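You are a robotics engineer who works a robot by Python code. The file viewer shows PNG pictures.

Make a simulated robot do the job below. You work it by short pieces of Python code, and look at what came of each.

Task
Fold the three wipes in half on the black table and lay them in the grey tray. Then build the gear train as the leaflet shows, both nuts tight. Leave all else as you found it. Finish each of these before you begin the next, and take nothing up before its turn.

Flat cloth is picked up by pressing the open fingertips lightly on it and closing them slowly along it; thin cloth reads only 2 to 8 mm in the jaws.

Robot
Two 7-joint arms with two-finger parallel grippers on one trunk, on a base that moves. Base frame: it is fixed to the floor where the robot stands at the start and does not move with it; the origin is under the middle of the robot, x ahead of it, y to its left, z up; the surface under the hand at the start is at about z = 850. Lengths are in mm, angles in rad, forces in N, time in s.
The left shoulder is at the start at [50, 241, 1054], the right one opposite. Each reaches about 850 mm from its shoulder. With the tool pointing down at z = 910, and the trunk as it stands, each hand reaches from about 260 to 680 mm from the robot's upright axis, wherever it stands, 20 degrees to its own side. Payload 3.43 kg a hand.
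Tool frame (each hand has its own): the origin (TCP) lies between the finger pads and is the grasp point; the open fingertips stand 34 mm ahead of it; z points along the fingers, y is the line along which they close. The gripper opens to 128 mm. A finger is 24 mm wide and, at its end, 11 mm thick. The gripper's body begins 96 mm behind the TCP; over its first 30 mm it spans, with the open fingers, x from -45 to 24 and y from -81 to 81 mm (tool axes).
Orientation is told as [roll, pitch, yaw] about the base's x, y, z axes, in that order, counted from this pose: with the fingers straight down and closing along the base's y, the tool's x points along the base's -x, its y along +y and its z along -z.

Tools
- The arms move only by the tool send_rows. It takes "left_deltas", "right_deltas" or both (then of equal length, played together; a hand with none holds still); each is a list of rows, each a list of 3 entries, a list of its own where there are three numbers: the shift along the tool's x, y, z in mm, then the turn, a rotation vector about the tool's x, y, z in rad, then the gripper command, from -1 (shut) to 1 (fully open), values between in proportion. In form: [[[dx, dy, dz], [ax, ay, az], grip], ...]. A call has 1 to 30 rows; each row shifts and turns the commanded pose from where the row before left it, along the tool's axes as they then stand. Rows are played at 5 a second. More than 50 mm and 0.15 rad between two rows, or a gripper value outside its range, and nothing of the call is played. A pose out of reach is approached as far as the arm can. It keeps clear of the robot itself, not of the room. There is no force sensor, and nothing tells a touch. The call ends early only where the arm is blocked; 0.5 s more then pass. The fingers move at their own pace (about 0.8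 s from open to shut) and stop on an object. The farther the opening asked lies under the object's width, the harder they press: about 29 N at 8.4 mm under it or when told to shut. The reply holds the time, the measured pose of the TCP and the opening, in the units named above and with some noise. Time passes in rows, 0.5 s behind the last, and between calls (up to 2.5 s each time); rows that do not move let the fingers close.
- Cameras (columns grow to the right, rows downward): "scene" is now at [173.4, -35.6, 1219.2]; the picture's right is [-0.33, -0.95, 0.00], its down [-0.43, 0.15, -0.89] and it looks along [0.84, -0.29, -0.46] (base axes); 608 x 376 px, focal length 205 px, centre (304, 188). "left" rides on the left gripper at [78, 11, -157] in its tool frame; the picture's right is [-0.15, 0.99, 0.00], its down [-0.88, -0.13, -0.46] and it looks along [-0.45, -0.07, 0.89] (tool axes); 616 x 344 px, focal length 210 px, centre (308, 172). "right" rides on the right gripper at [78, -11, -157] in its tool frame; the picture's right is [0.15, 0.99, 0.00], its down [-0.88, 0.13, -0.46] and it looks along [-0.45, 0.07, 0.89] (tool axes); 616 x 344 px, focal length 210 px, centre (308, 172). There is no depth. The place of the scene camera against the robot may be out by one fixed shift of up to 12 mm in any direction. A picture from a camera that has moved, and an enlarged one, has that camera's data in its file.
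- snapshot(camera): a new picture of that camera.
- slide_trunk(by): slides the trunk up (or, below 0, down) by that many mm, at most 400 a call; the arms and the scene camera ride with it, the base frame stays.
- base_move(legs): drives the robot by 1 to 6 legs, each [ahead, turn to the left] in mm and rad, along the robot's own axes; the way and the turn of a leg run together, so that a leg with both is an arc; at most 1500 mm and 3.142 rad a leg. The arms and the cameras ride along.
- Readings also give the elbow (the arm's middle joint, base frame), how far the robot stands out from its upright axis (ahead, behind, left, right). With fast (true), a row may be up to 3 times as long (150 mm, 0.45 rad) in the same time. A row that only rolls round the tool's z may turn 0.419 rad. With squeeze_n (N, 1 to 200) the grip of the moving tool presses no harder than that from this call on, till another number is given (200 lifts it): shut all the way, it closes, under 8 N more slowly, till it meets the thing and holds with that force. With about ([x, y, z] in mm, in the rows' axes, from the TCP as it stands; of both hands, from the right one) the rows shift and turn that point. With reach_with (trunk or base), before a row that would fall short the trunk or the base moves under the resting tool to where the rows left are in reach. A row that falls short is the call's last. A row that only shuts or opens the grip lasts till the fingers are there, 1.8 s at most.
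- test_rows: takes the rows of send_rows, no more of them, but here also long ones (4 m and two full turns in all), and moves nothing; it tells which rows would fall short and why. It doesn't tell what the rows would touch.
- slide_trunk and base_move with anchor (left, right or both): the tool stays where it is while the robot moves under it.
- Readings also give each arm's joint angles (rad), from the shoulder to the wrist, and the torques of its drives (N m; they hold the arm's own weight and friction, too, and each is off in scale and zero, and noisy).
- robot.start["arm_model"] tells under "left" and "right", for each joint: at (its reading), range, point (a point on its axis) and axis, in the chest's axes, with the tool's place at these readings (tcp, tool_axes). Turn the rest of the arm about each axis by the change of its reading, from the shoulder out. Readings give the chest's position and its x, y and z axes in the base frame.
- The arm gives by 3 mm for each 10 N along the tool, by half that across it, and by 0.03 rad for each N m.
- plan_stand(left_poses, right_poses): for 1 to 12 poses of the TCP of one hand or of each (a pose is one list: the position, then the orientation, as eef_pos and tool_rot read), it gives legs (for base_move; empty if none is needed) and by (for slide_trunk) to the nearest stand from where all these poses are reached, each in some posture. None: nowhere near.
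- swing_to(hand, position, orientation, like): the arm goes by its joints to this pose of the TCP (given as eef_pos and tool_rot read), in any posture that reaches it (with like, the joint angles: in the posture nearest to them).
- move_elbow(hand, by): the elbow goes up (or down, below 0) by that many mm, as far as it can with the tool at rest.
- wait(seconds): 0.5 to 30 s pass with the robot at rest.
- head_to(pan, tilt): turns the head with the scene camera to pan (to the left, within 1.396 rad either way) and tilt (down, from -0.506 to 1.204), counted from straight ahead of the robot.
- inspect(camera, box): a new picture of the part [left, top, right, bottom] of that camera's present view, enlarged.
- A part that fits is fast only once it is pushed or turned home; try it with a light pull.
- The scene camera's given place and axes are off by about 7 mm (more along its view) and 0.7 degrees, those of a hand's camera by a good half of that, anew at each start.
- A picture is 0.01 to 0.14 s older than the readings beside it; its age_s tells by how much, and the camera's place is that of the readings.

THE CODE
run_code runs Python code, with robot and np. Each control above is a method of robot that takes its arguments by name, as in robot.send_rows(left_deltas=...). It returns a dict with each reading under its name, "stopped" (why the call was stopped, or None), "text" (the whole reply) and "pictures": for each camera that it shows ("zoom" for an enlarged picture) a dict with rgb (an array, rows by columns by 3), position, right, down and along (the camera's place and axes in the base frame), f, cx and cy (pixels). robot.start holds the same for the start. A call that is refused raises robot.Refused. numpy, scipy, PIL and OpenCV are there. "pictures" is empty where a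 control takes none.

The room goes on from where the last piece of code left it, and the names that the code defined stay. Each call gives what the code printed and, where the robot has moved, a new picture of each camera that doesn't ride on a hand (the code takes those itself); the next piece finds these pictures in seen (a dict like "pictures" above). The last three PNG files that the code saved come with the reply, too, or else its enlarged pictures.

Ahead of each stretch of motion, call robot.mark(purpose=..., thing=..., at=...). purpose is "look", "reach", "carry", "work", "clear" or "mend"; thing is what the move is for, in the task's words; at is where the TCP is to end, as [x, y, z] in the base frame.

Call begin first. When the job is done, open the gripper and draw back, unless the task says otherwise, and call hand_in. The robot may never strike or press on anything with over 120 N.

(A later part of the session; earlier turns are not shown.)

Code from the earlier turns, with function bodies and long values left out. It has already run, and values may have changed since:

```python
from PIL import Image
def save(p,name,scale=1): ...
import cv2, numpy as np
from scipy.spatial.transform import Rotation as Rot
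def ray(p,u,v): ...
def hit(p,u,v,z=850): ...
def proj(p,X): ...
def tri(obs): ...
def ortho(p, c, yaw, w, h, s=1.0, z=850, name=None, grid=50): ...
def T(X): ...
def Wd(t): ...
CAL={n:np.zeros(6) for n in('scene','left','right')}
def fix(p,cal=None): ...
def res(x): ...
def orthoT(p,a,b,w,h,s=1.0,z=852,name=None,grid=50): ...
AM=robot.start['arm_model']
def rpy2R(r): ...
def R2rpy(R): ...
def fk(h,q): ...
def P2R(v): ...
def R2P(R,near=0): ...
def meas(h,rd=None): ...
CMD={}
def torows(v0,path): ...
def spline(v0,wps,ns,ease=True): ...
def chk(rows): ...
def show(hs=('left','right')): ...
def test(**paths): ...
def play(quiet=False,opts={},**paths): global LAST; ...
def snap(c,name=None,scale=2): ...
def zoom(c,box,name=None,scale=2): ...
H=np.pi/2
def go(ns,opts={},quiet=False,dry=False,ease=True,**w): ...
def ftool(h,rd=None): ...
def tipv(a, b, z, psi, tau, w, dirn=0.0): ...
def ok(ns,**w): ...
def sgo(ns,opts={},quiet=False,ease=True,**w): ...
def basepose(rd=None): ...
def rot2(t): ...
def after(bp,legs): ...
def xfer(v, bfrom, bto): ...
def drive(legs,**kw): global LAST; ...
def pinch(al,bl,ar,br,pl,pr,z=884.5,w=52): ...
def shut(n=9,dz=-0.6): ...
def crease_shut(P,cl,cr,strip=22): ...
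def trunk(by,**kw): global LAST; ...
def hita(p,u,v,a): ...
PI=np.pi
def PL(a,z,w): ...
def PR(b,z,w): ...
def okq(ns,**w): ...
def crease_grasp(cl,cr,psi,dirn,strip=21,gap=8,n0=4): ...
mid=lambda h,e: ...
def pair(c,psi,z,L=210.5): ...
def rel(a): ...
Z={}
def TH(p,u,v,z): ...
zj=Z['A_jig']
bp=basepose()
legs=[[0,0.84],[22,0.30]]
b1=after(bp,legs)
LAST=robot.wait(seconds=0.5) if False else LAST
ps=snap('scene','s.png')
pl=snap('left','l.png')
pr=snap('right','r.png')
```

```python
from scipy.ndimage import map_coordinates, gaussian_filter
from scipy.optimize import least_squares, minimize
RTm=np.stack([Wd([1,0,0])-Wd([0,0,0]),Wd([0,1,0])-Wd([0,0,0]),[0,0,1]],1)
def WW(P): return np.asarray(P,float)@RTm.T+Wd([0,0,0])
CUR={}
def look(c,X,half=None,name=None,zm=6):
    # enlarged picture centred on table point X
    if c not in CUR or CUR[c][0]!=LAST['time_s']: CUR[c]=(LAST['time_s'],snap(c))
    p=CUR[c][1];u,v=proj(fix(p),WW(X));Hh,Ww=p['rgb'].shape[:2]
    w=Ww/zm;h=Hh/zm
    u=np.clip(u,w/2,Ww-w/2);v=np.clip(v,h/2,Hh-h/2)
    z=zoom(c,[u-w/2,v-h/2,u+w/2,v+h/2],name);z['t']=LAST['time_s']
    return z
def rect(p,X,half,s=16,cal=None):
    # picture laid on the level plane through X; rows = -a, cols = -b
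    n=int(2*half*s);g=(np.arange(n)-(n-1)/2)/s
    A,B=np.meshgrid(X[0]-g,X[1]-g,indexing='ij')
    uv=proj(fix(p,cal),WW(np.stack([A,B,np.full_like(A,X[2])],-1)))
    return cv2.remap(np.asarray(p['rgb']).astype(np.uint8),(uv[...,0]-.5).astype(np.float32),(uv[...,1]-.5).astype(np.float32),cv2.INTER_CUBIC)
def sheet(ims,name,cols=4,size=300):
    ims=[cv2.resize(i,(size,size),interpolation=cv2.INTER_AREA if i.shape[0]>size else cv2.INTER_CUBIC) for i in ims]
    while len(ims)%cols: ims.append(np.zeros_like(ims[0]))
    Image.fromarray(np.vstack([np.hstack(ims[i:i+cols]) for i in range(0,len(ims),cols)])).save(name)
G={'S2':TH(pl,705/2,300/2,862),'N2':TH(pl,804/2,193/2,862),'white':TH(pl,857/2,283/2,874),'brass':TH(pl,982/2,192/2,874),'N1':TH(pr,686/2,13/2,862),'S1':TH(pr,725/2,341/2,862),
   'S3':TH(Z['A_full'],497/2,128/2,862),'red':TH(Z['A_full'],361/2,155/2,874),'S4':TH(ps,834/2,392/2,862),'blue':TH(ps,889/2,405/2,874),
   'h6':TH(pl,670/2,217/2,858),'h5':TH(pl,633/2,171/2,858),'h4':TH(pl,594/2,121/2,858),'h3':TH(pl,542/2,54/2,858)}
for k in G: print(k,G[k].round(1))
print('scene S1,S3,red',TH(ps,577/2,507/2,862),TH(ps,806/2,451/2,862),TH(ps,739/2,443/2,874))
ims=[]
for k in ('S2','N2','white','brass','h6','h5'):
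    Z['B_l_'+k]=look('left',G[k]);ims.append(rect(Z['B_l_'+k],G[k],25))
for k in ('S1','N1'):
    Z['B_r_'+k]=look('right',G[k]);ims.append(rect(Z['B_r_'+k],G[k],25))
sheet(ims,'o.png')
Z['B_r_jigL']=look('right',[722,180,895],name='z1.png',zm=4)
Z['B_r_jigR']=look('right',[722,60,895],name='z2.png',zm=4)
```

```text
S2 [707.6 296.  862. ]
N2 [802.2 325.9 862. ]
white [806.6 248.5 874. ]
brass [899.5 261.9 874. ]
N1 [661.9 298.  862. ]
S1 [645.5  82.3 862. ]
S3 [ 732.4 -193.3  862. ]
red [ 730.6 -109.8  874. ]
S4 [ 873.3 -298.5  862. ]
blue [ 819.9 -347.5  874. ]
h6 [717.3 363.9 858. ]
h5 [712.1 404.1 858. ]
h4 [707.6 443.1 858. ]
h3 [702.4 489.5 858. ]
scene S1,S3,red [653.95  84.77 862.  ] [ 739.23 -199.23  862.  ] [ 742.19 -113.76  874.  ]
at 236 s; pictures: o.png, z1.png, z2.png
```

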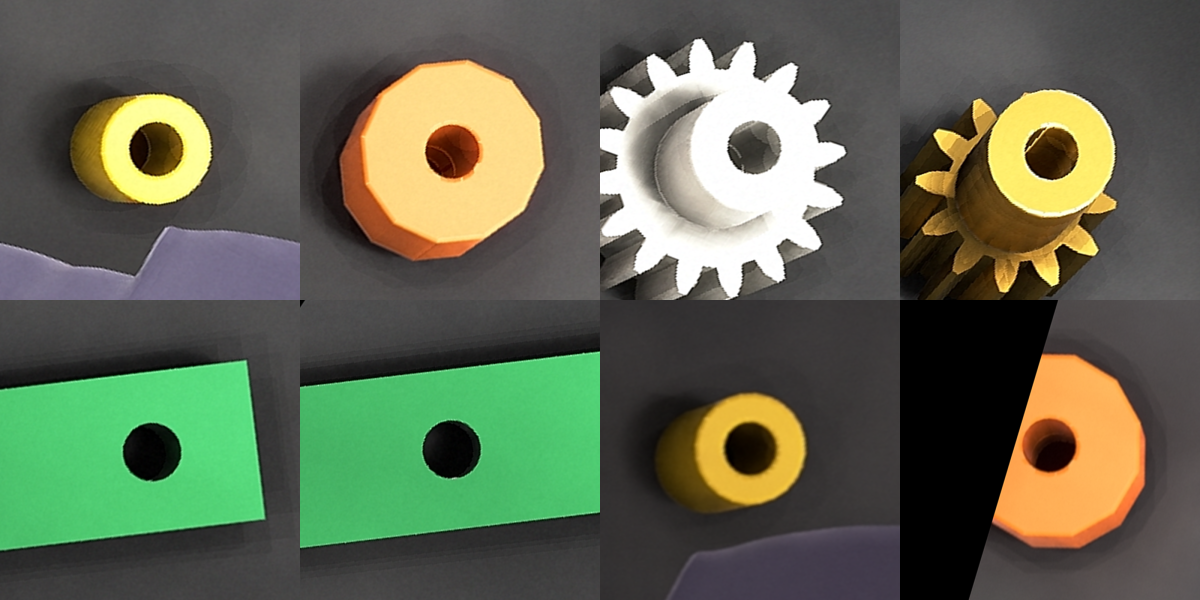

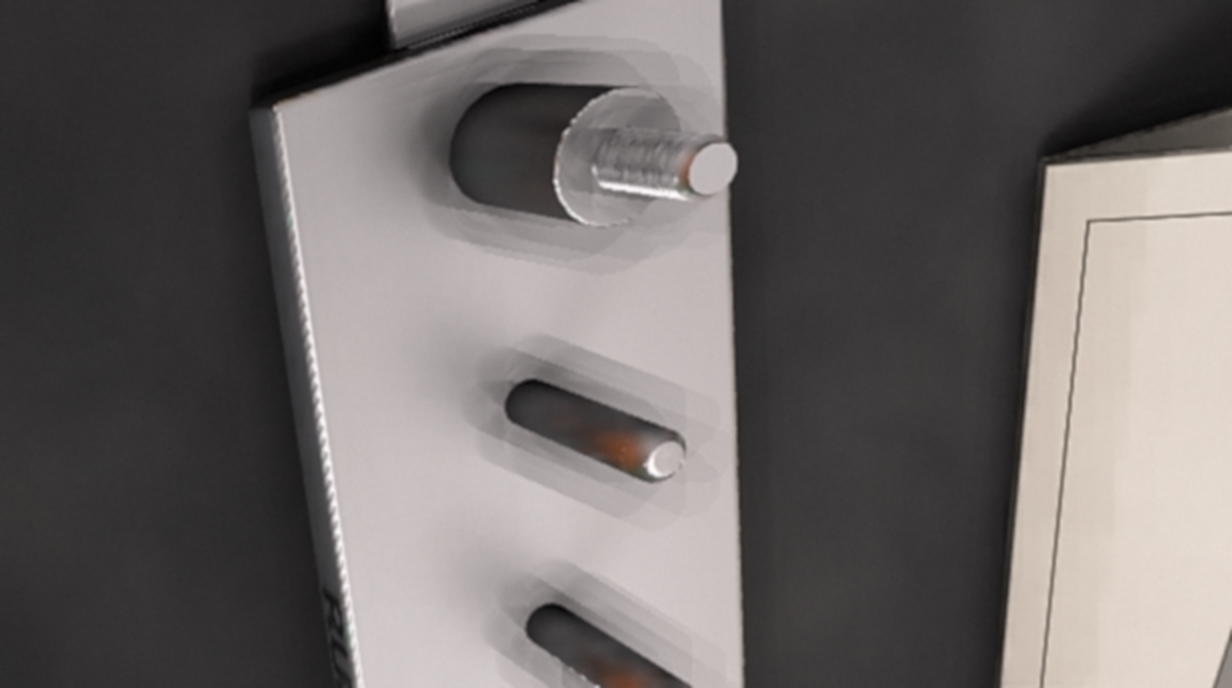

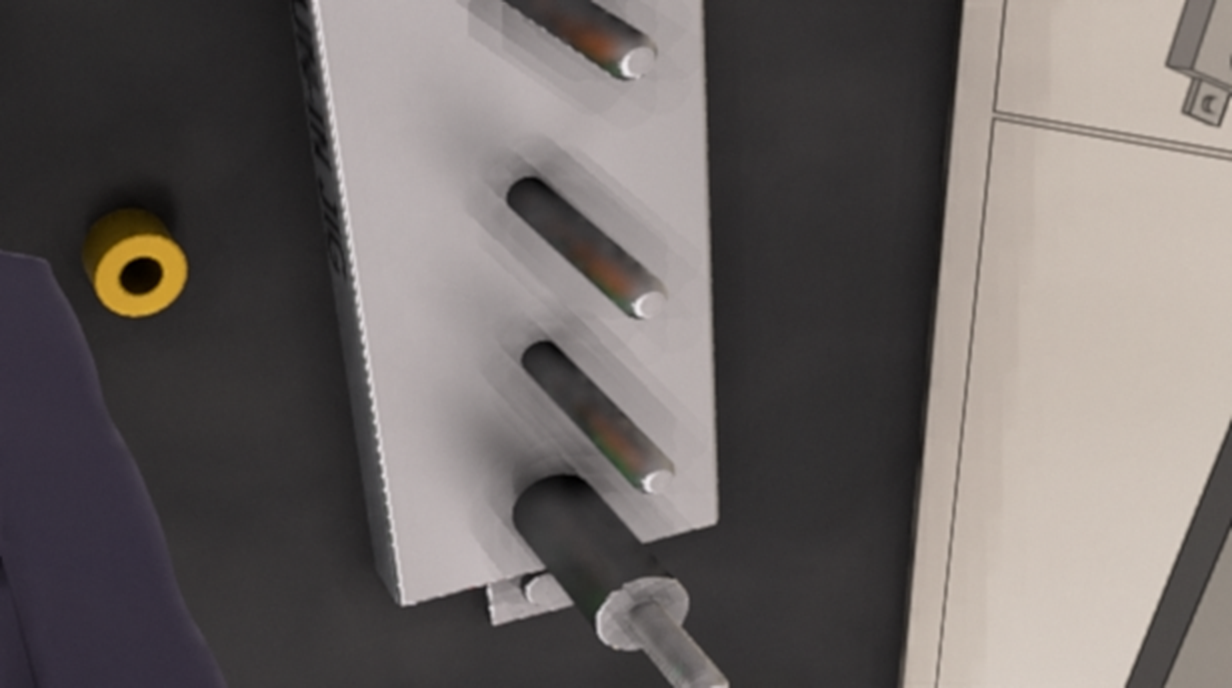

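```python
def cfit(p,X,circles,search=4.0,s=16,half=None,ch=None,win=0.5,arc=None):
    # circles: [(r,sign)], sign +1 brighter inside, -1 darker inside. returns centre (table, on plane z), radii, marked picture
    half=half or max(r for r,_ in circles)+search+3
    im=rect(p,X,half,s);n=im.shape[0];c0=(n-1)/2
    g=im.astype(float);g=g.mean(2) if ch is None else g@np.array(ch,float)
    g=gaussian_filter(g,1.2);gy,gx=np.gradient(g)
    th=np.linspace(0,2*PI,90,endpoint=False) if arc is None else np.linspace(arc[0],arc[1],60)
    cs,sn=np.cos(th),np.sin(th)
    def rad(cx,cy,r):
        x=cx[...,None]+r*s*cs;y=cy[...,None]+r*s*sn
        return -(map_coordinates(gx,[y,x],order=1)*cs+map_coordinates(gy,[y,x],order=1)*sn)
    o=np.arange(-search,search+.01,.125)*s;CX,CY=np.meshgrid(c0+o,c0+o)
    sc=0
    for r,sg in circles:
        sc=sc+np.max([np.sqrt(np.clip(sg*rad(CX,CY,r+d),0,None)).mean(-1) for d in np.array([-.3,-.15,0,.15,.3])],0)
    i=np.unravel_index(np.argmax(sc),sc.shape);c=np.array([CX[i],CY[i]]);R=[r for r,_ in circles]
    for it in range(3):
        E=[]
        for k,(r0,sg) in enumerate(circles):
            rr=R[k]+np.linspace(-win,win,33)*(1 if it==0 else .7)
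            m=np.stack([sg*rad(np.array(c[0]),np.array(c[1]),r) for r in rr],0)
            w=np.clip(m-0.6*m.max(0),0,None);good=(m.max(0)>0.15*np.median(m.max(0)))&(w.sum(0)>0)&(m.argmax(0)>0)&(m.argmax(0)<32)
            re=(w*rr[:,None]).sum(0)/np.maximum(w.sum(0),1e-9)
            E.append(np.stack([c[0]+re*s*cs,c[1]+re*s*sn],1)[good])
        f=lambda x:np.concatenate([np.linalg.norm(e-x[:2],axis=1)/s-x[2+k] for k,e in enumerate(E)])
        sol=least_squares(f,np.r_[c,R],loss='soft_l1',f_scale=.05);c=sol.x[:2];R=list(sol.x[2:])
    out=im.copy()
    for r in R:
        for t in np.linspace(0,2*PI,36,endpoint=False): cv2.circle(out,(int(round(c[0]+r*s*np.cos(t))),int(round(c[1]+r*s*np.sin(t)))),1,(0,0,255),-1)
    C=np.array([X[0]-(c[1]-c0)/s,X[1]-(c[0]-c0)/s,X[2]])
    return C,np.array(R),out,float(np.median(np.abs(sol.fun)))
OBS=[]   # (name, picture, uv, sigma px)
SHAPE={'S':[(9,1),(4.4,-1)],'N':[(4.4,-1)],'gear':[(10.5,1),(4.4,-1)],'h':[(4.9,-1)]}
def obs(name,p,X,circles,ims=None,add=True,**k):
    C,R,im,e=cfit(p,X,circles,**k)
    uv=proj(fix(p),WW(C))
    if add:
        OBS[:]=[o for o in OBS if not(o[0]==name and o[1] is p)];OBS.append((name,p,uv))
    if ims is not None: ims.append(im)
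    print(name,p['cam'],C.round(2),'r',R.round(2),'e',round(e,3))
    return C,R
ims=[]
obs('S2',Z['B_l_S2'],G['S2'],SHAPE['S'],ims)
obs('N2',Z['B_l_N2'],G['N2'],SHAPE['N'],ims)
obs('white',Z['B_l_white'],G['white'],SHAPE['N'],ims)
obs('brass',Z['B_l_brass'],G['brass'],SHAPE['gear'],ims)
obs('h6',Z['B_l_h6'],G['h6'],SHAPE['h'],ims)
obs('h5',Z['B_l_h5'],G['h5'],SHAPE['h'],ims)
obs('S1',Z['B_r_S1'],G['S1'],SHAPE['S'],ims)
obs('N1',Z['B_r_N1'],G['N1'],SHAPE['N'],ims)
obs('S1',Z['A_jig'],G['S1'],SHAPE['S'],ims,search=6)
obs('S3',Z['A_red'],G['S3'],SHAPE['S'],ims)
obs('red',Z['A_red'],G['red'],SHAPE['gear'],ims)
obs('S1',Z['B_sjig'],[654,85,862],SHAPE['S'],ims)
sheet(ims,'o.png')
```

```text
S2 left [707.73 294.9  862.  ] r [9.16 4.51] e 0.027
N2 left [801.92 325.54 862.  ] r [4.49] e 0.018
white left [807.02 247.77 874.  ] r [4.45] e 0.024
brass left [898.96 261.62 874.  ] r [10.58  4.45] e 0.032
h6 left [716.91 363.56 858.  ] r [4.85] e 0.017
h5 left [712.13 403.84 858.  ] r [4.85] e 0.024
S1 right [645.73  82.22 862.  ] r [9.19 4.42] e 0.027
N1 right [662.66 298.1  862.  ] r [4.48] e 0.012
S1 left [648.35  79.47 862.  ] r [8.97 4.19] e 0.103
S3 left [ 732.28 -193.85  862.  ] r [9.17 4.5 ] e 0.032
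red left [ 730.78 -110.07  874.  ] r [10.64  4.49] e 0.037
S1 scene [652.33  85.02 862.  ] r [9.14 4.48] e 0.046
at 236 s; pictures: o.png
```

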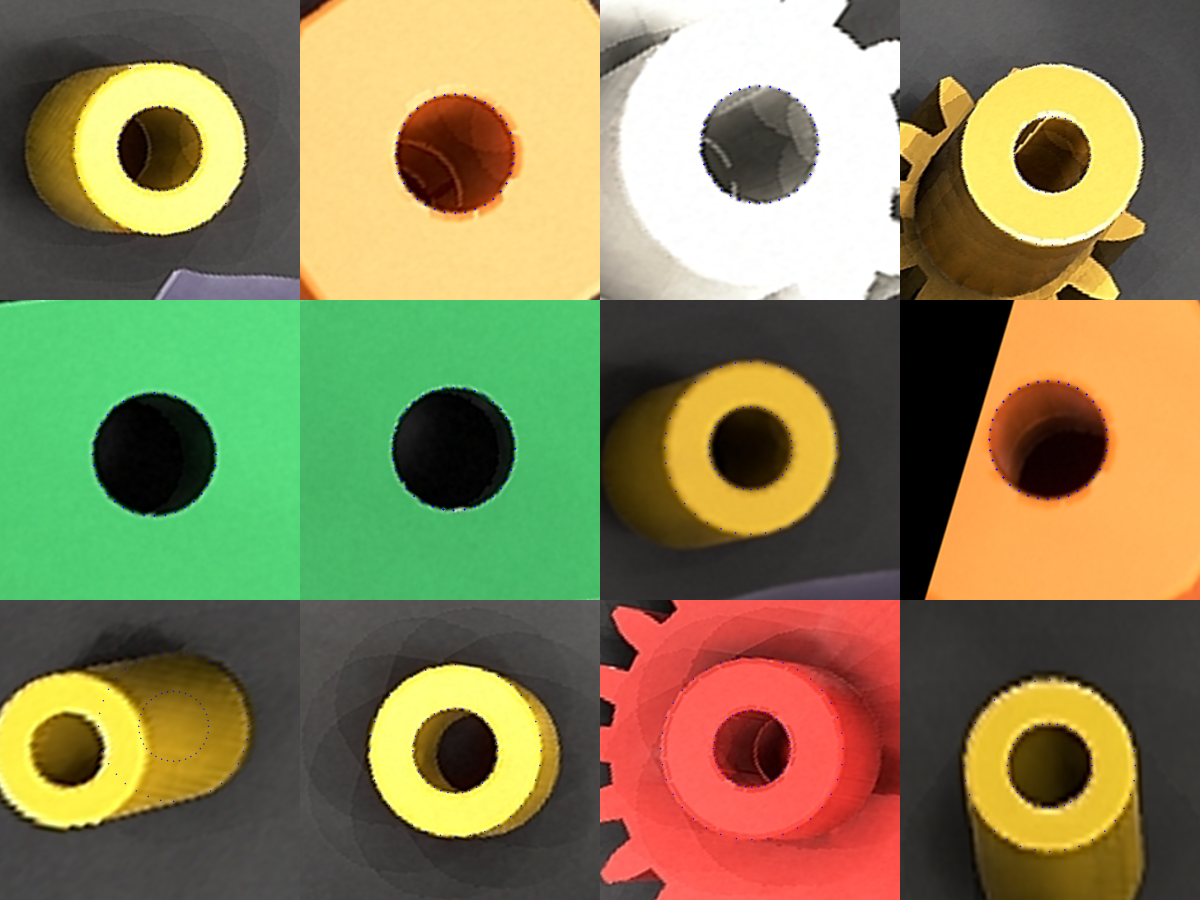

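```python
ims=[]
OBS[:]=[o for o in OBS if o[1] is not Z['A_jig']]
obs('S1',Z['A_jig'],[645,92,862],SHAPE['S'],ims)
for k,g,sh in (('S3',[739,-199,862],'S'),('red',[742,-114,874],'gear'),('S4',G['S4'],'S'),('blue',G['blue'],'gear'),('N1',[668,298,862],'N'),('brass',[905,265,874],'gear')):
    Z['B_s_'+k]=look('scene',g);obs(k,Z['B_s_'+k],g,SHAPE[sh],ims,search=7)
for k in ('h4','h3'):
    Z['B_l_'+k]=look('left',G[k]);obs(k,Z['B_l_'+k],G[k],SHAPE['h'],ims)
Z['B_r_white']=look('right',G['white']);obs('white',Z['B_r_white'],G['white'],SHAPE['N'],ims,search=6)
Z['B_s_bar']=look('scene',[708,450,858],zm=4.5)
for k in ('h6','h3'): obs(k,Z['B_s_bar'],G[k]+[6,0,0],SHAPE['h'],ims,search=8)
sheet(ims,'o.png')
Z['B_l_jig']=look('left',[730,215,880],name='z1.png',zm=5)
Z['B_r_tab']=look('right',[722,230,860],name='z2.png',zm=5)
```

```text
S1 left [645.5   92.16 862.  ] r [9.31 4.47] e 0.062
S3 scene [ 738.27 -198.1   862.  ] r [9.14 4.47] e 0.055
red scene [ 734.75 -113.23  874.  ] r [10.65  4.44] e 0.069
S4 scene [ 874.17 -299.27  862.  ] r [9.18 4.47] e 0.061
blue scene [ 812.93 -348.3   874.  ] r [10.59  4.43] e 0.062
N1 scene [672.34 302.18 862.  ] r [4.42] e 0.043
brass scene [909.42 266.41 874.  ] r [10.67  4.41] e 0.055
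h4 left [707.6  442.75 858.  ] r [4.82] e 0.026
h3 left [702.04 489.33 858.  ] r [4.86] e 0.016
white right [811.96 251.26 874.  ] r [4.49] e 0.022
h6 scene [730.25 372.54 858.  ] r [4.8] e 0.052
h3 scene [715.53 498.08 858.  ] r [4.79] e 0.037
at 236 s; pictures: o.png, z1.png, z2.png
```

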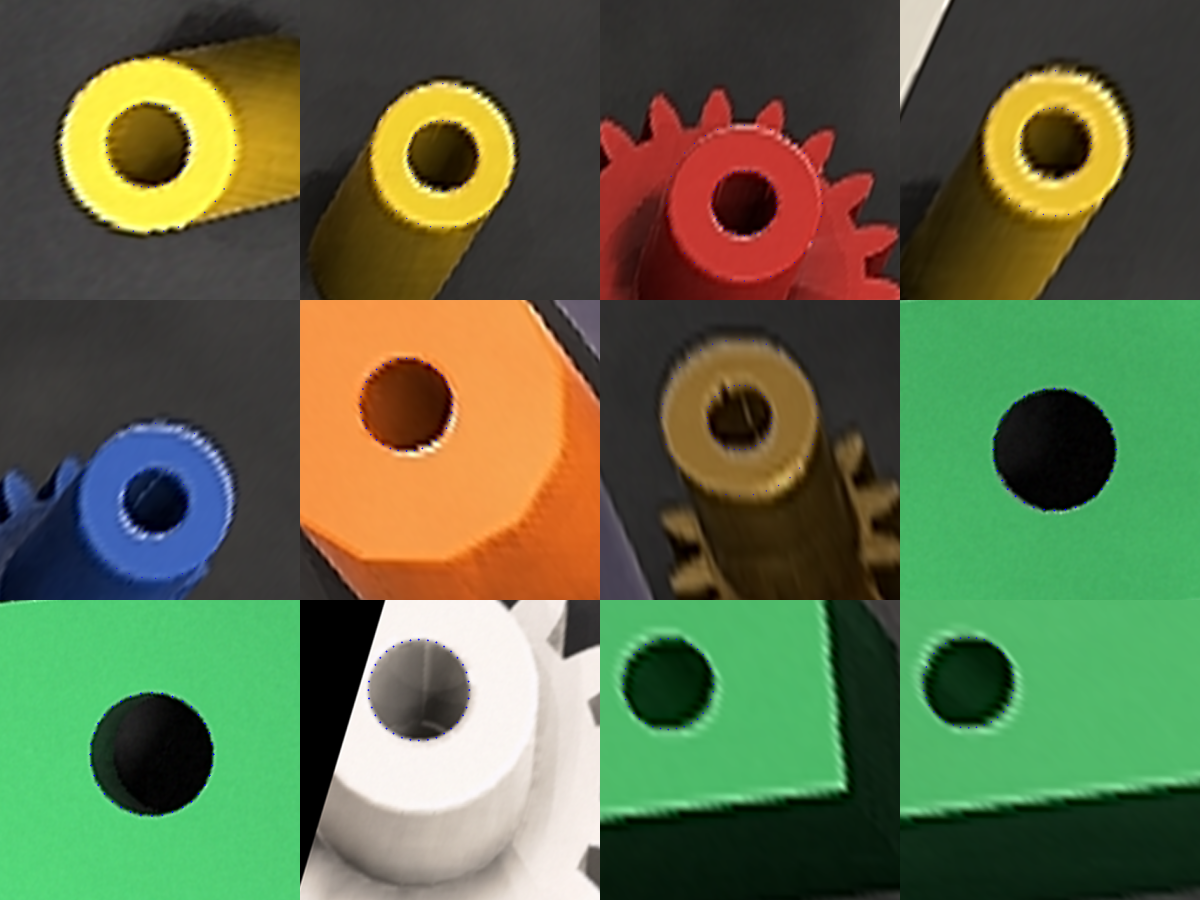

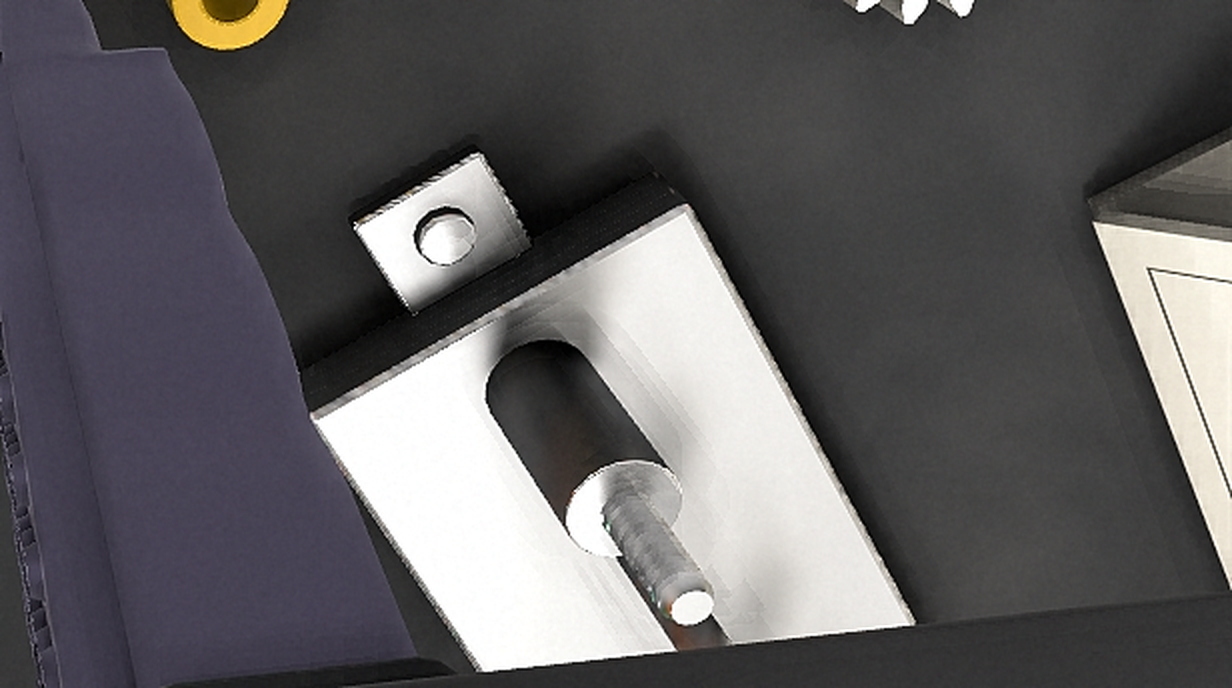

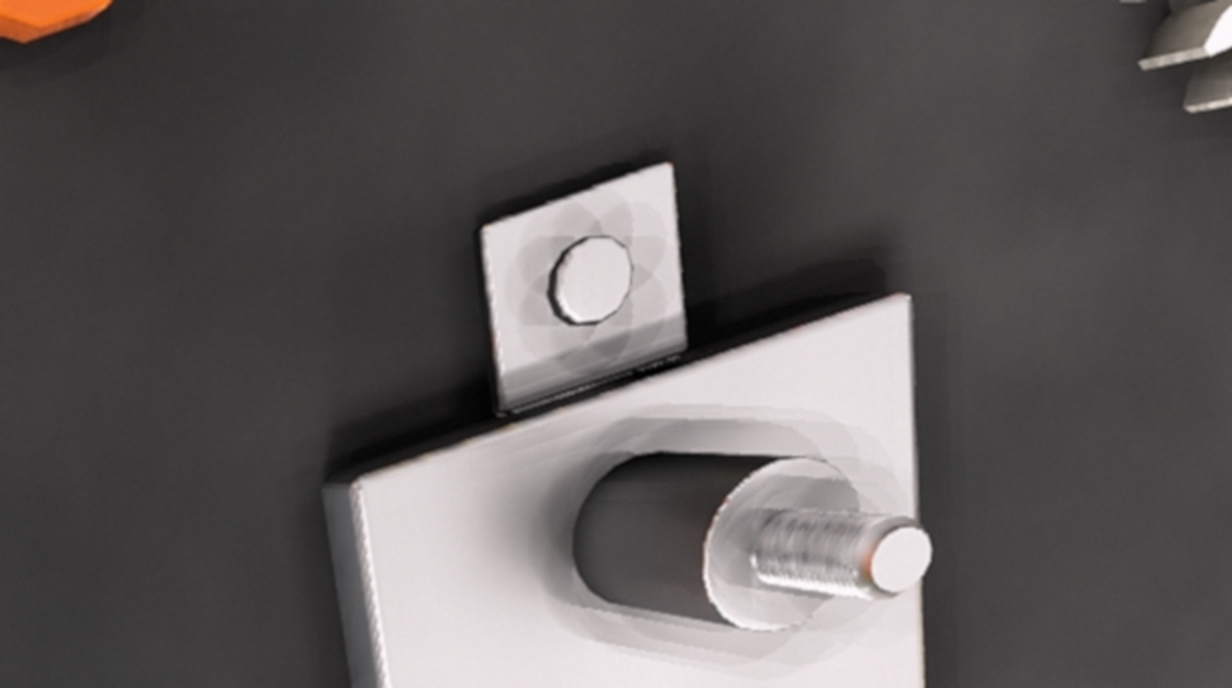

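```python
def man(p,**pts):
    for k,(u,v) in pts.items():
        OBS[:]=[o for o in OBS if not(o[0]==k and o[1] is p)];OBS.append((k,p,np.array([u/2,v/2]),1.0))
man(Z['B_l_jig'],L_top=(691,607),L_sh=(624,508),cFL=(690,206),cNL=(312,417),tF=(481,152),tN=(354,223))
man(Z['B_r_tab'],L_top=(901,558),L_sh=(785,544),cFL=(909,295),cNL=(356,483),tF=(670,163),tN=(482,228),cNL_0=(324,486))
man(Z['B_r_jigL'],L_top=(713,167),p1=(664,459))
man(Z['B_r_jigR'],p2=(637,62),p3=(649,305),p4=(656,481),R_sh=(642,613),cNR=(402,603),cFR=(717,522))
man(Z['B_sjig'],p1=(319,206),p2=(492,204),p3=(686,201),p4=(847,199),R_top=(1016,146),R_sh=(1014,228),cNL=(69,457),cNR=(1092,441),cFR=(1059,252),cNL_0=(77,497),cNR_0=(1088,481))
man(Z['A_jig'],R_top=(312,290),R_sh=(446,266),p4=(196,311),p3=(5,351),cFR=(581,49),cNR=(766,383),cNR_0=(803,372))
for k in ('A_jig','A_red','A_full'): Z[k]['t']=-1
for k in Z:
    if k[0]=='B': Z[k]['t']=0
def zg(n):
    if n.endswith('_0'): return 'table'
    if n.endswith('_top'): return 'post'
    if n.endswith('_sh'): return 'shoulder'
    if n in('red','blue','white','brass'): return 'hub'
    return {'S':'spacer','N':'nut','h':'bar','p':'pin','c':'plate','t':'tab'}[n[0]]
def ag(n): return n.split('_')[0]
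ZG={'table':850,'post':926,'shoulder':901,'hub':874,'spacer':863,'nut':862,'bar':858,'pin':912,'plate':862,'tab':853}
AB={}
HELD=[]
VIEW={}
def BA(verbose=True):
    cams=['scene','left','right']
    views=sorted({(o[1]['cam'],o[1]['t']) for o in OBS})
    for o in OBS:
        if ag(o[0]) not in AB: AB[ag(o[0])]=TH(o[1],*o[2],ZG[zg(o[0])])[:2]
    abs_=sorted({ag(o[0]) for o in OBS});zs=sorted({zg(o[0]) for o in OBS})
    x0=np.r_[np.concatenate([CAL[c] for c in cams]),np.zeros(6*len(views)),np.concatenate([AB[k] for k in abs_]),[ZG[k] for k in zs]]
    i1=18;i2=i1+6*len(views);i3=i2+2*len(abs_)
    def un(x): return ({c:x[6*i:6*i+6] for i,c in enumerate(cams)},{v:x[i1+6*i:i1+6*i+6] for i,v in enumerate(views)},{k:x[i2+2*i:i2+2*i+2] for i,k in enumerate(abs_)},{k:x[i3+i] for i,k in enumerate(zs)})
    pre=[(o,np.stack([o[1]['right'],o[1]['down'],o[1]['along']],1),np.array(o[1]['position'])) for o in OBS]
    def res(x,full=False):
        cal,vw,ab,z=un(x);r=[];out=[]
        RV={v:Rot.from_rotvec(cal[v[0]][3:]+vw[v][3:]).as_matrix() for v in views}
        for o,Rm,pos in pre:
            p=o[1];v=(p['cam'],p['t']);X=WW(np.r_[ab[ag(o[0])],z[zg(o[0])]])
            d=RV[v].T@(Rm.T@(X-pos)-cal[v[0]][:3]-vw[v][:3])
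            e=np.array([p['cx'],p['cy']])+p['f']*d[:2]/d[2]-o[2]
            r.append(e/(o[3] if len(o)>3 else .5));out.append(e*d[2]/p['f'])
        if full: return out
        for c in cams: r+= [cal[c][:3]/(9 if c=='scene' else 3.5),cal[c][3:]/(.012 if c=='scene' else .007)]
        for v in views:
            sp,sr=(2,.004) if v[1]==-1 else (.35,.0012)
            r+=[vw[v][:3]/sp,vw[v][3:]/sr]
        r.append([(z['table']-850)/.7])
        for c,p,uv,Xt in HELD:   # point known to lie on the tool's plane y=0 at height Xt
            q=fix(p,cal);Rt,pt=p['Rt'],p['pt'];o=Rt.T@(q['position']-pt);d=Rt.T@ray(q,*uv)
            r.append([(o+d*(Xt-o[2])/d[2])[1]/.15])
        return np.concatenate(r)
    sol=least_squares(res,x0,loss='soft_l1',x_scale='jac')
    cal,vw,ab,z=un(sol.x);CAL.update(cal);AB.update(ab);ZG.update(z);VIEW.update(vw)
    if verbose:
        print('cost',round(sol.cost,1),'n',len(OBS))
        for c in cams: print(c,cal[c][:3].round(2),(cal[c][3:]*1000).round(1))
        print({k:round(float(v),1) for k,v in z.items()});print({k:v.round(1).tolist() for k,v in ab.items()})
        for v in views: print(v,vw[v][:3].round(2),(vw[v][3:]*1000).round(1))
        for o,e in zip(OBS,res(sol.x,True)):
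            if np.abs(e).max()>.5: print('big',o[0],o[1]['cam'],o[1]['t'],e.round(2))
CAL0={k:v.copy() for k,v in CAL.items()}
BA()
```

```text
cost 14.1 n 62
scene [13.99 11.09 -6.05] [  7.  -15.6   4.1]
left [ 0.68 -0.91 -0.91] [ 1.3 -8.6 -5.4]
right [ 0.17 -2.63  3.56] [-5.3 -2.5  1.8]
{'bar': 859.0, 'hub': 871.4, 'nut': 864.9, 'pin': 908.3, 'plate': 862.7, 'post': 923.4, 'shoulder': 899.2, 'spacer': 861.4, 'tab': 852.5, 'table': 850.1}
{'L': [720.1, 209.8], 'N1': [660.6, 297.6], 'N2': [801.5, 332.8], 'R': [722.8, 3.5], 'S1': [647.1, 85.4], 'S2': [710.0, 300.3], 'S3': [735.4, -194.1], 'S4': [870.7, -292.5], 'blue': [813.6, -344.1], 'brass': [900.4, 268.1], 'cFL': [754.4, 226.6], 'cFR': [757.6, -12.7], 'cNL': [685.4, 225.5], 'cNR': [688.7, -13.4], 'h3': [702.3, 491.7], 'h4': [708.3, 446.1], 'h5': [713.1, 407.9], 'h6': [718.3, 368.5], 'p1': [720.4, 168.1], 'p2': [721.0, 127.1], 'p3': [721.3, 81.1], 'p4': [722.1, 43.0], 'red': [733.0, -110.8], 'tF': [731.3, 248.5], 'tN': [707.9, 248.4], 'white': [809.1, 253.5]}
('left', -1) [ 0.15  0.09 -0.11] [ 2.1 -0.  -0.1]
('left', 0) [ 0.   -0.01 -0.01] [-0.1 -0.2 -0.1]
('right', 0) [ 0.   -0.02  0.03] [-0.1 -0.1  0.1]
('scene', 0) [ 0.01  0.01 -0.01] [ 0.1 -0.1  0. ]
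big cNL_0 right 0 [ 0.09 -0.6 ]
big cNR_0 left -1 [ 0.17 -0.65]
at 236 s; pictures: none, as the robot has not moved
```

```python
def V(a,b,z,psi,w,tau=0,dirn=0): return tipv(a,b,z,psi,tau,w,dirn)   # z = fingertip height
robot.mark(purpose='reach',thing='yellow spacers',at=Wd([647,85,886]).tolist())
sgo([7],left=[V(710,300,886,-2.7,30)],right=[V(647,85,886,-H,32)])
def P3(k): return np.r_[AB[ag(k)],ZG[zg(k)]]
SH={'spacer':[(9.1,1),(4.45,-1)],'nut':[(4.45,-1)],'hub':[(10.6,1),(4.45,-1)],'bar':[(4.85,-1)],'pin':[(2.3,1)],'post':[(3.1,1)]}
def see(c,names,ims,**kw):
    for k in names:
        p=look(c,P3(k));Z[c[0]+str(LAST['time_s'])+k]=p
        sh=SH[zg(k)] if k!='white' else SH['nut']
        obs(k,p,P3(k),sh,ims,**kw)
ims=[]
see('left',['S2','N2','white','h6','h5'],ims,search=3);see('right',['S1'],ims,search=3)
sheet(ims,'o.png');save(CUR['left'][1],'l.png',2);save(CUR['right'][1],'r.png',2)
```

```text
t 237.8 chest [ 178.35   60.33 1056.8 ]
left meas [710.17 300.09 920.1   -2.7   -0.    -0.    30.2 ] d [0.17 0.09 0.1 ] elb [ 472.  482. 1126.] q [ 1.86  0.69 -1.71  1.41  1.78 -1.66 -1.98] tq [13.55 -1.3   6.12  0.06 -0.11  0.04 -0.01]
right meas [646.39  85.   919.5   -1.56   0.     0.01  31.5 ] d [-0.61  0.   -0.5 ] elb [ 519. -187. 1164.] q [ 1.94  0.08 -1.76  1.32 -1.17  1.52 -0.39] tq [12.56  1.98  5.4  -2.3   0.17 -0.12  0.05]
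S2 left [710.77 300.16 861.36] r [9.03 4.47] e 0.02
N2 left [802.25 332.83 864.93] r [4.38] e 0.013
white left [810.01 253.35 871.41] r [4.48] e 0.014
h6 left [718.9  368.59 859.  ] r [4.77] e 0.017
h5 left [713.82 408.08 859.  ] r [4.78] e 0.016
S1 right [646.15  85.01 861.36] r [9.05 4.41] e 0.017
at 238 s; pictures: scene, o.png, l.png, r.png
```

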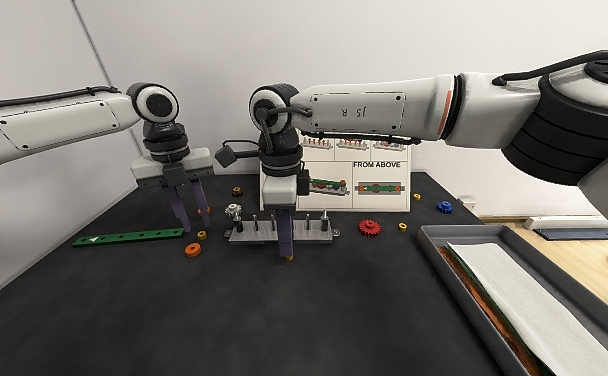

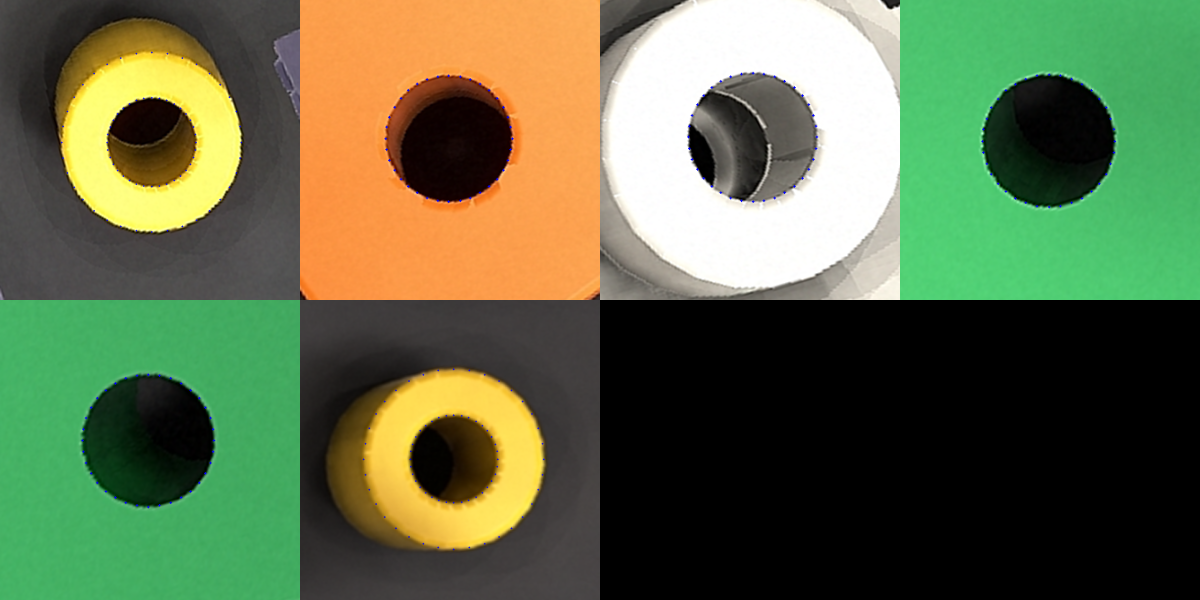

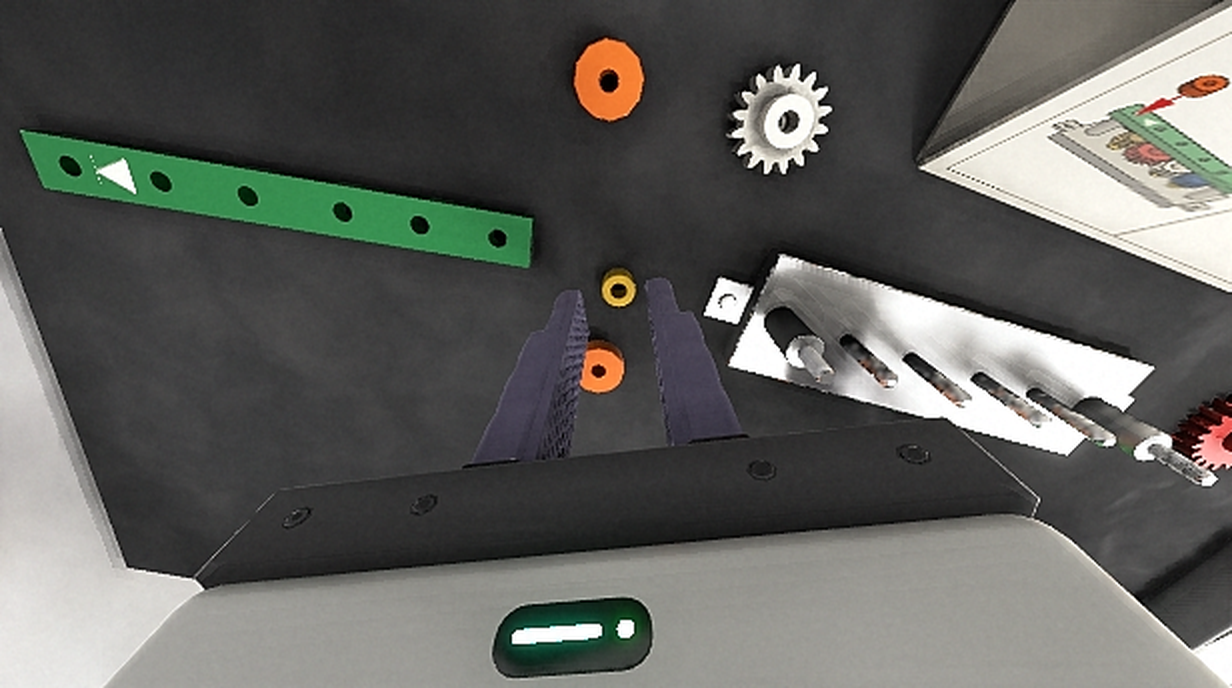

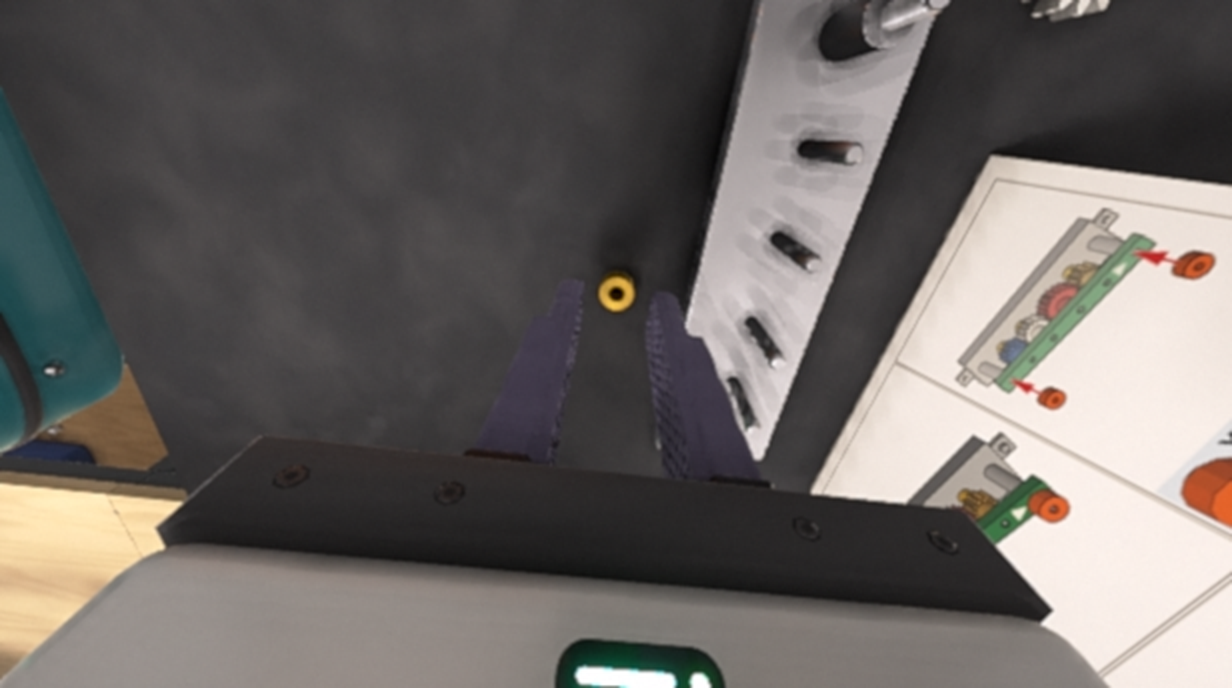

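```python
ims=[]
AB['h2']=TH(CUR['left'][1],161/2,181/2,859)[:2];AB['h1']=TH(CUR['left'][1],70/2,166/2,859)[:2]
see('left',['N1','h4','h3','h2','h1'],ims,search=3)
see('left',['L_top','p1','p2'],ims,search=1.5,half=7)
see('right',['p1','p2','p3','p4'],ims,search=1.5,half=7)
sheet(ims,'o.png')
```

```text
N1 left [660.84 297.23 864.93] r [4.38] e 0.018
h4 left [708.83 446.33 859.  ] r [4.77] e 0.014
h3 left [702.94 492.04 859.  ] r [4.77] e 0.017
h2 left [697.66 532.78 859.  ] r [4.77] e 0.014
h1 left [692.3  574.21 859.  ] r [4.78] e 0.016
L_top left [721.3  211.17 923.43] r [3.51] e 0.083
p1 left [721.81 167.63 908.29] r [2.28] e 0.049
p2 left [721.86 126.47 908.29] r [1.94] e 0.078
p1 right [719.9  167.78 908.29] r [2.53] e 0.028
p2 right [720.45 126.74 908.29] r [2.53] e 0.024
p3 right [720.96  80.71 908.29] r [2.53] e 0.054
p4 right [721.44  42.26 908.29] r [2.56] e 0.072
at 238 s; pictures: o.png
```

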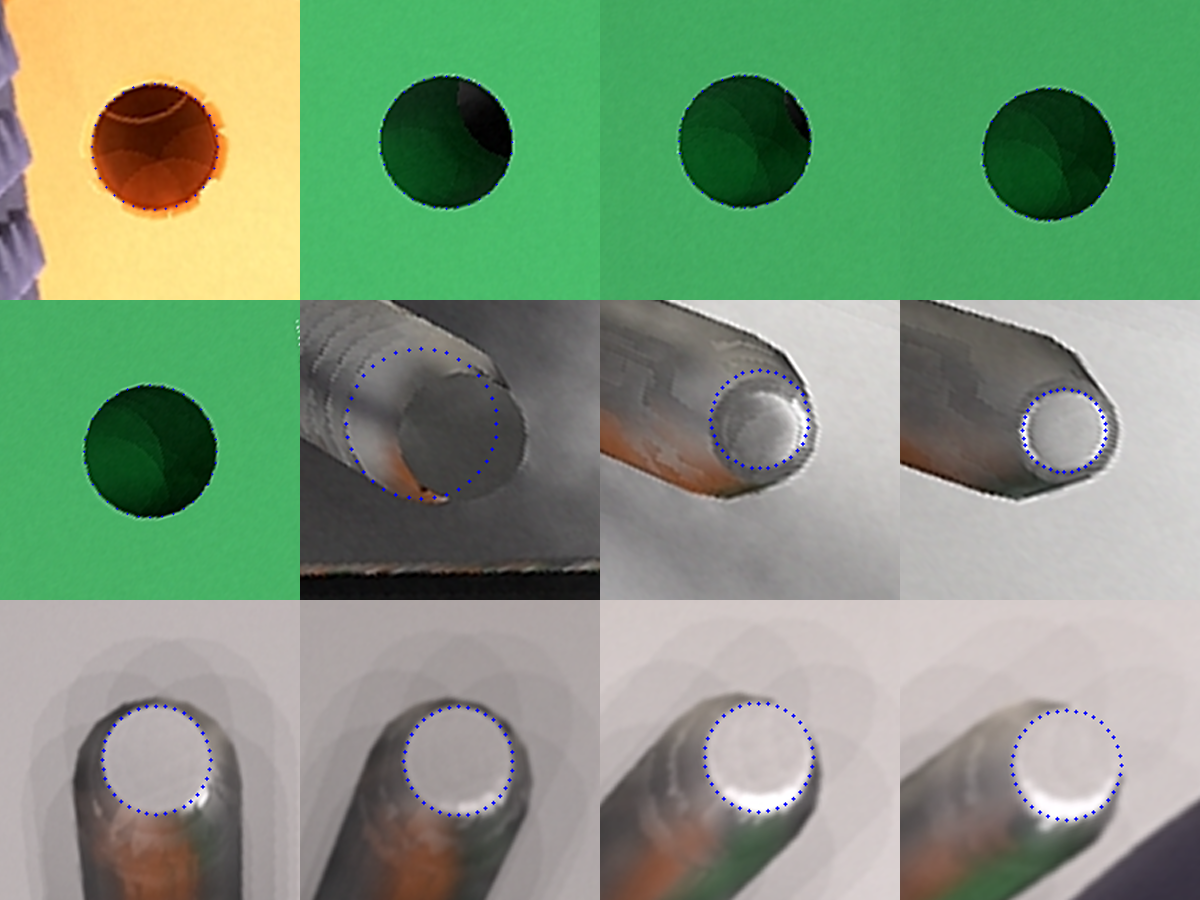

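```python
def setobs(k,p,X,sig=1.0):
    OBS[:]=[o for o in OBS if not(o[0]==k and o[1] is p)];OBS.append((k,p,proj(fix(p),WW(X)),sig))
t=str(LAST['time_s'])
setobs('L_top',Z['l'+t+'L_top'],[720.7,209.2,ZG['post']]);setobs('p1',Z['l'+t+'p1'],[721.65,167.4,ZG['pin']])
OBS[:]=[(o[0],o[1],o[2],1.0) if (o[0][0]=='p' and len(o)==3) else o for o in OBS]
BA()
```

```text
cost 17.6 n 80
scene [14.06 11.05 -5.49] [  6.2 -13.3   5.4]
left [1.97 0.08 0.59] [ 1.8 -9.4 -2.9]
right [ 0.83 -2.01  4.88] [-5.4 -3.1  3.4]
{'bar': 859.2, 'hub': 871.5, 'nut': 865.4, 'pin': 908.2, 'plate': 862.7, 'post': 923.5, 'shoulder': 899.2, 'spacer': 861.4, 'tab': 852.5, 'table': 850.2}
{'L': [719.9, 208.4], 'N1': [660.7, 295.9], 'N2': [801.2, 330.9], 'R': [722.3, 2.5], 'S1': [646.9, 84.4], 'S2': [710.1, 298.7], 'S3': [734.4, -194.9], 'S4': [869.0, -293.4], 'blue': [811.9, -344.7], 'brass': [899.9, 266.1], 'cFL': [754.2, 225.0], 'cFR': [757.0, -13.7], 'cNL': [685.4, 224.1], 'cNR': [688.3, -14.3], 'h1': [692.6, 571.2], 'h2': [697.8, 530.0], 'h3': [702.9, 489.5], 'h4': [708.7, 444.0], 'h5': [713.5, 406.0], 'h6': [718.5, 366.7], 'p1': [720.4, 166.6], 'p2': [720.8, 125.9], 'p3': [721.2, 80.0], 'p4': [721.7, 41.9], 'red': [732.2, -111.7], 'tF': [731.2, 246.9], 'tN': [707.9, 246.8], 'white': [808.8, 251.8]}
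('left', -1) [-0.35  0.04 -0.64] [ 2.  -0.6 -0.1]
('left', 0) [ 0.    0.02 -0.03] [-0.3 -0.1 -0.2]
('left', 237.8) [ 0.02 -0.02  0.06] [0.2 0.  0.1]
('right', 0) [-0.06  0.05 -0.08] [-0.4 -0.2  0. ]
('right', 237.8) [ 0.07 -0.07  0.11] [0.2 0.1 0. ]
('scene', 0) [ 0.01  0.01 -0.01] [ 0.1 -0.1  0. ]
big cNL_0 right 0 [ 0.09 -0.64]
big cNR_0 left -1 [ 0.16 -0.67]
at 238 s; pictures: none, as the robot has not moved
```

```python
def tipof(v):
    return T(Wd(v[:3])+P2R(v)@np.array([0,0,34.]))
def err(h): return (tipof(meas(h))-tipof(CMD[h]))
eL,eR=err('left'),err('right');print(eL,eR)
s2=np.r_[AB['S2'],852]-eL*[1,1,0];s1=np.r_[AB['S1'],852]-eR*[1,1,0]
robot.mark(purpose='reach',thing='yellow spacers',at=Wd([*AB['S1'],886]).tolist())
go([3,3],opts={'squeeze_n':200},left=[V(*s2+[0,0,.3],-2.7,29),V(*s2,-2.7,6)],right=[V(*s1+[0,0,.8],-H,30),V(*s1+[0,0,.5],-H,6)])
GR={h:tipof(meas(h)) for h in CMD};print(GR)
```

```text
[0.2  0.03 0.1 ] [-0.85  0.11 -0.5 ]
t 240.5 chest [ 178.28   60.26 1056.8 ]
left meas [710.15 298.96 885.9   -2.7   -0.    -0.    16.4 ] d [ 0.24  0.3  -0.1 ] elb [ 474.  485. 1110.] q [ 1.8   0.7  -1.71  1.44  1.74 -1.6  -1.97] tq [13.77 -0.76  6.25  0.18 -0.13 -0.01 -0.07]
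right meas [646.86  83.94 886.9   -1.56   0.     0.01  16.8 ] d [-0.89 -0.36  0.4 ] elb [ 524. -189. 1149.] q [ 1.89  0.09 -1.79  1.35 -1.21  1.46 -0.37] tq [12.66  2.28  5.34 -2.34  0.14 -0.15  0.  ]
{'left': array([710.18, 298.9 , 851.9 ]), 'right': array([646.63,  84.04, 852.9 ])}
at 241 s; pictures: scene
```

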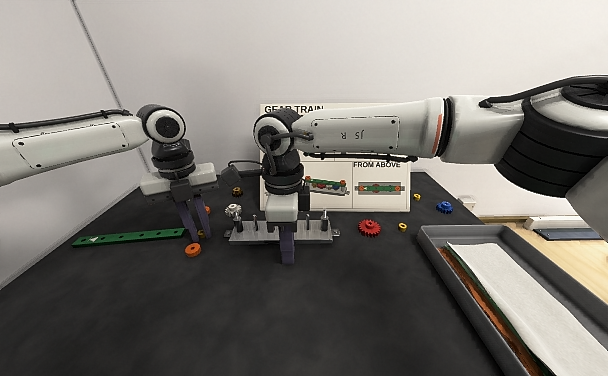

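```python
OFF={}
def tool(h):
    return np.array(LAST[h+'_eef_pos']),rpy2R(LAST[h+'_tool_rot'])
def held(h,X,sh,ims,ztool=None,**kw):
    # centre of the held part's top face in the tool's frame
    p=look(h,X);C,R=obs('held',p,X,sh,ims,add=False,**kw);pt,Rt=tool(h)
    if ztool is not None:
        q=fix(p);uv=proj(q,WW(C));o=Rt.T@(q['position']-pt);d=Rt.T@ray(q,*uv);o=o+d*(ztool-o[2])/d[2]
    else: o=Rt.T@(WW(C)-pt)
    print(h,'in tool',o.round(2));return o,p,C
def partof(h,v=None,off=None):
    v=meas(h) if v is None else v
    return T(Wd(v[:3])+P2R(v)@(OFF[h] if off is None else off))
ims=[]
for h,k in (('left','S2'),('right','S1')):
    OFF[h],p,C=held(h,P3(k),SH['spacer'],ims,search=2)
    pt,Rt=tool(h);p['pt'],p['Rt']=pt,Rt;HELD.append((h,p,proj(fix(p),WW(C)),OFF[h][2]))
sheet(ims,'o.png',cols=2,size=400)
```

```text
held left [710.3  300.41 861.4 ] r [9.16 4.46] e 0.152
left in tool [ 0.75 -1.3  24.5 ]
held right [646.97  84.08 861.4 ] r [9.01 4.42] e 0.021
right in tool [ 0.07  0.28 25.5 ]
at 241 s; pictures: o.png
```

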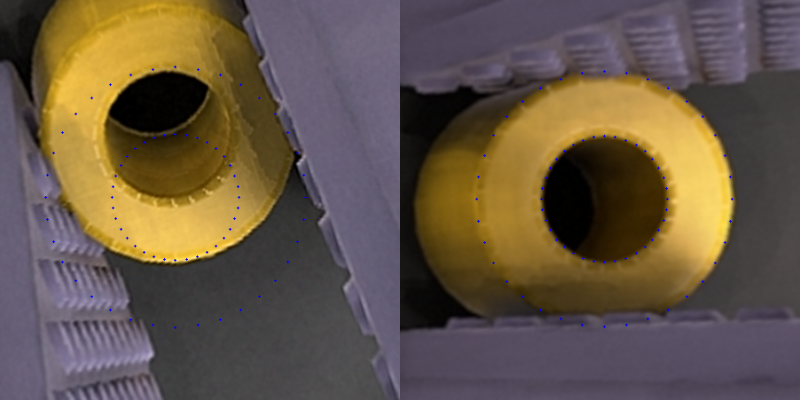

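```python
HELD.pop(0)
p=look('left',P3('S2'),name='z1.png');p2=look('right',P3('S1'),name='z2.png')
ims=[]
OFF['left'],p,C=held('left',P3('S2')+[4.4,2.1,0],SH['spacer'],ims,search=2)
sheet(ims,'o.png',cols=1,size=500)
```

```text
held left [714.68 300.99 861.4 ] r [9.   4.48] e 0.032
left in tool [ 4.96  0.04 24.5 ]
at 241 s; pictures: z1.png, z2.png, o.png
```

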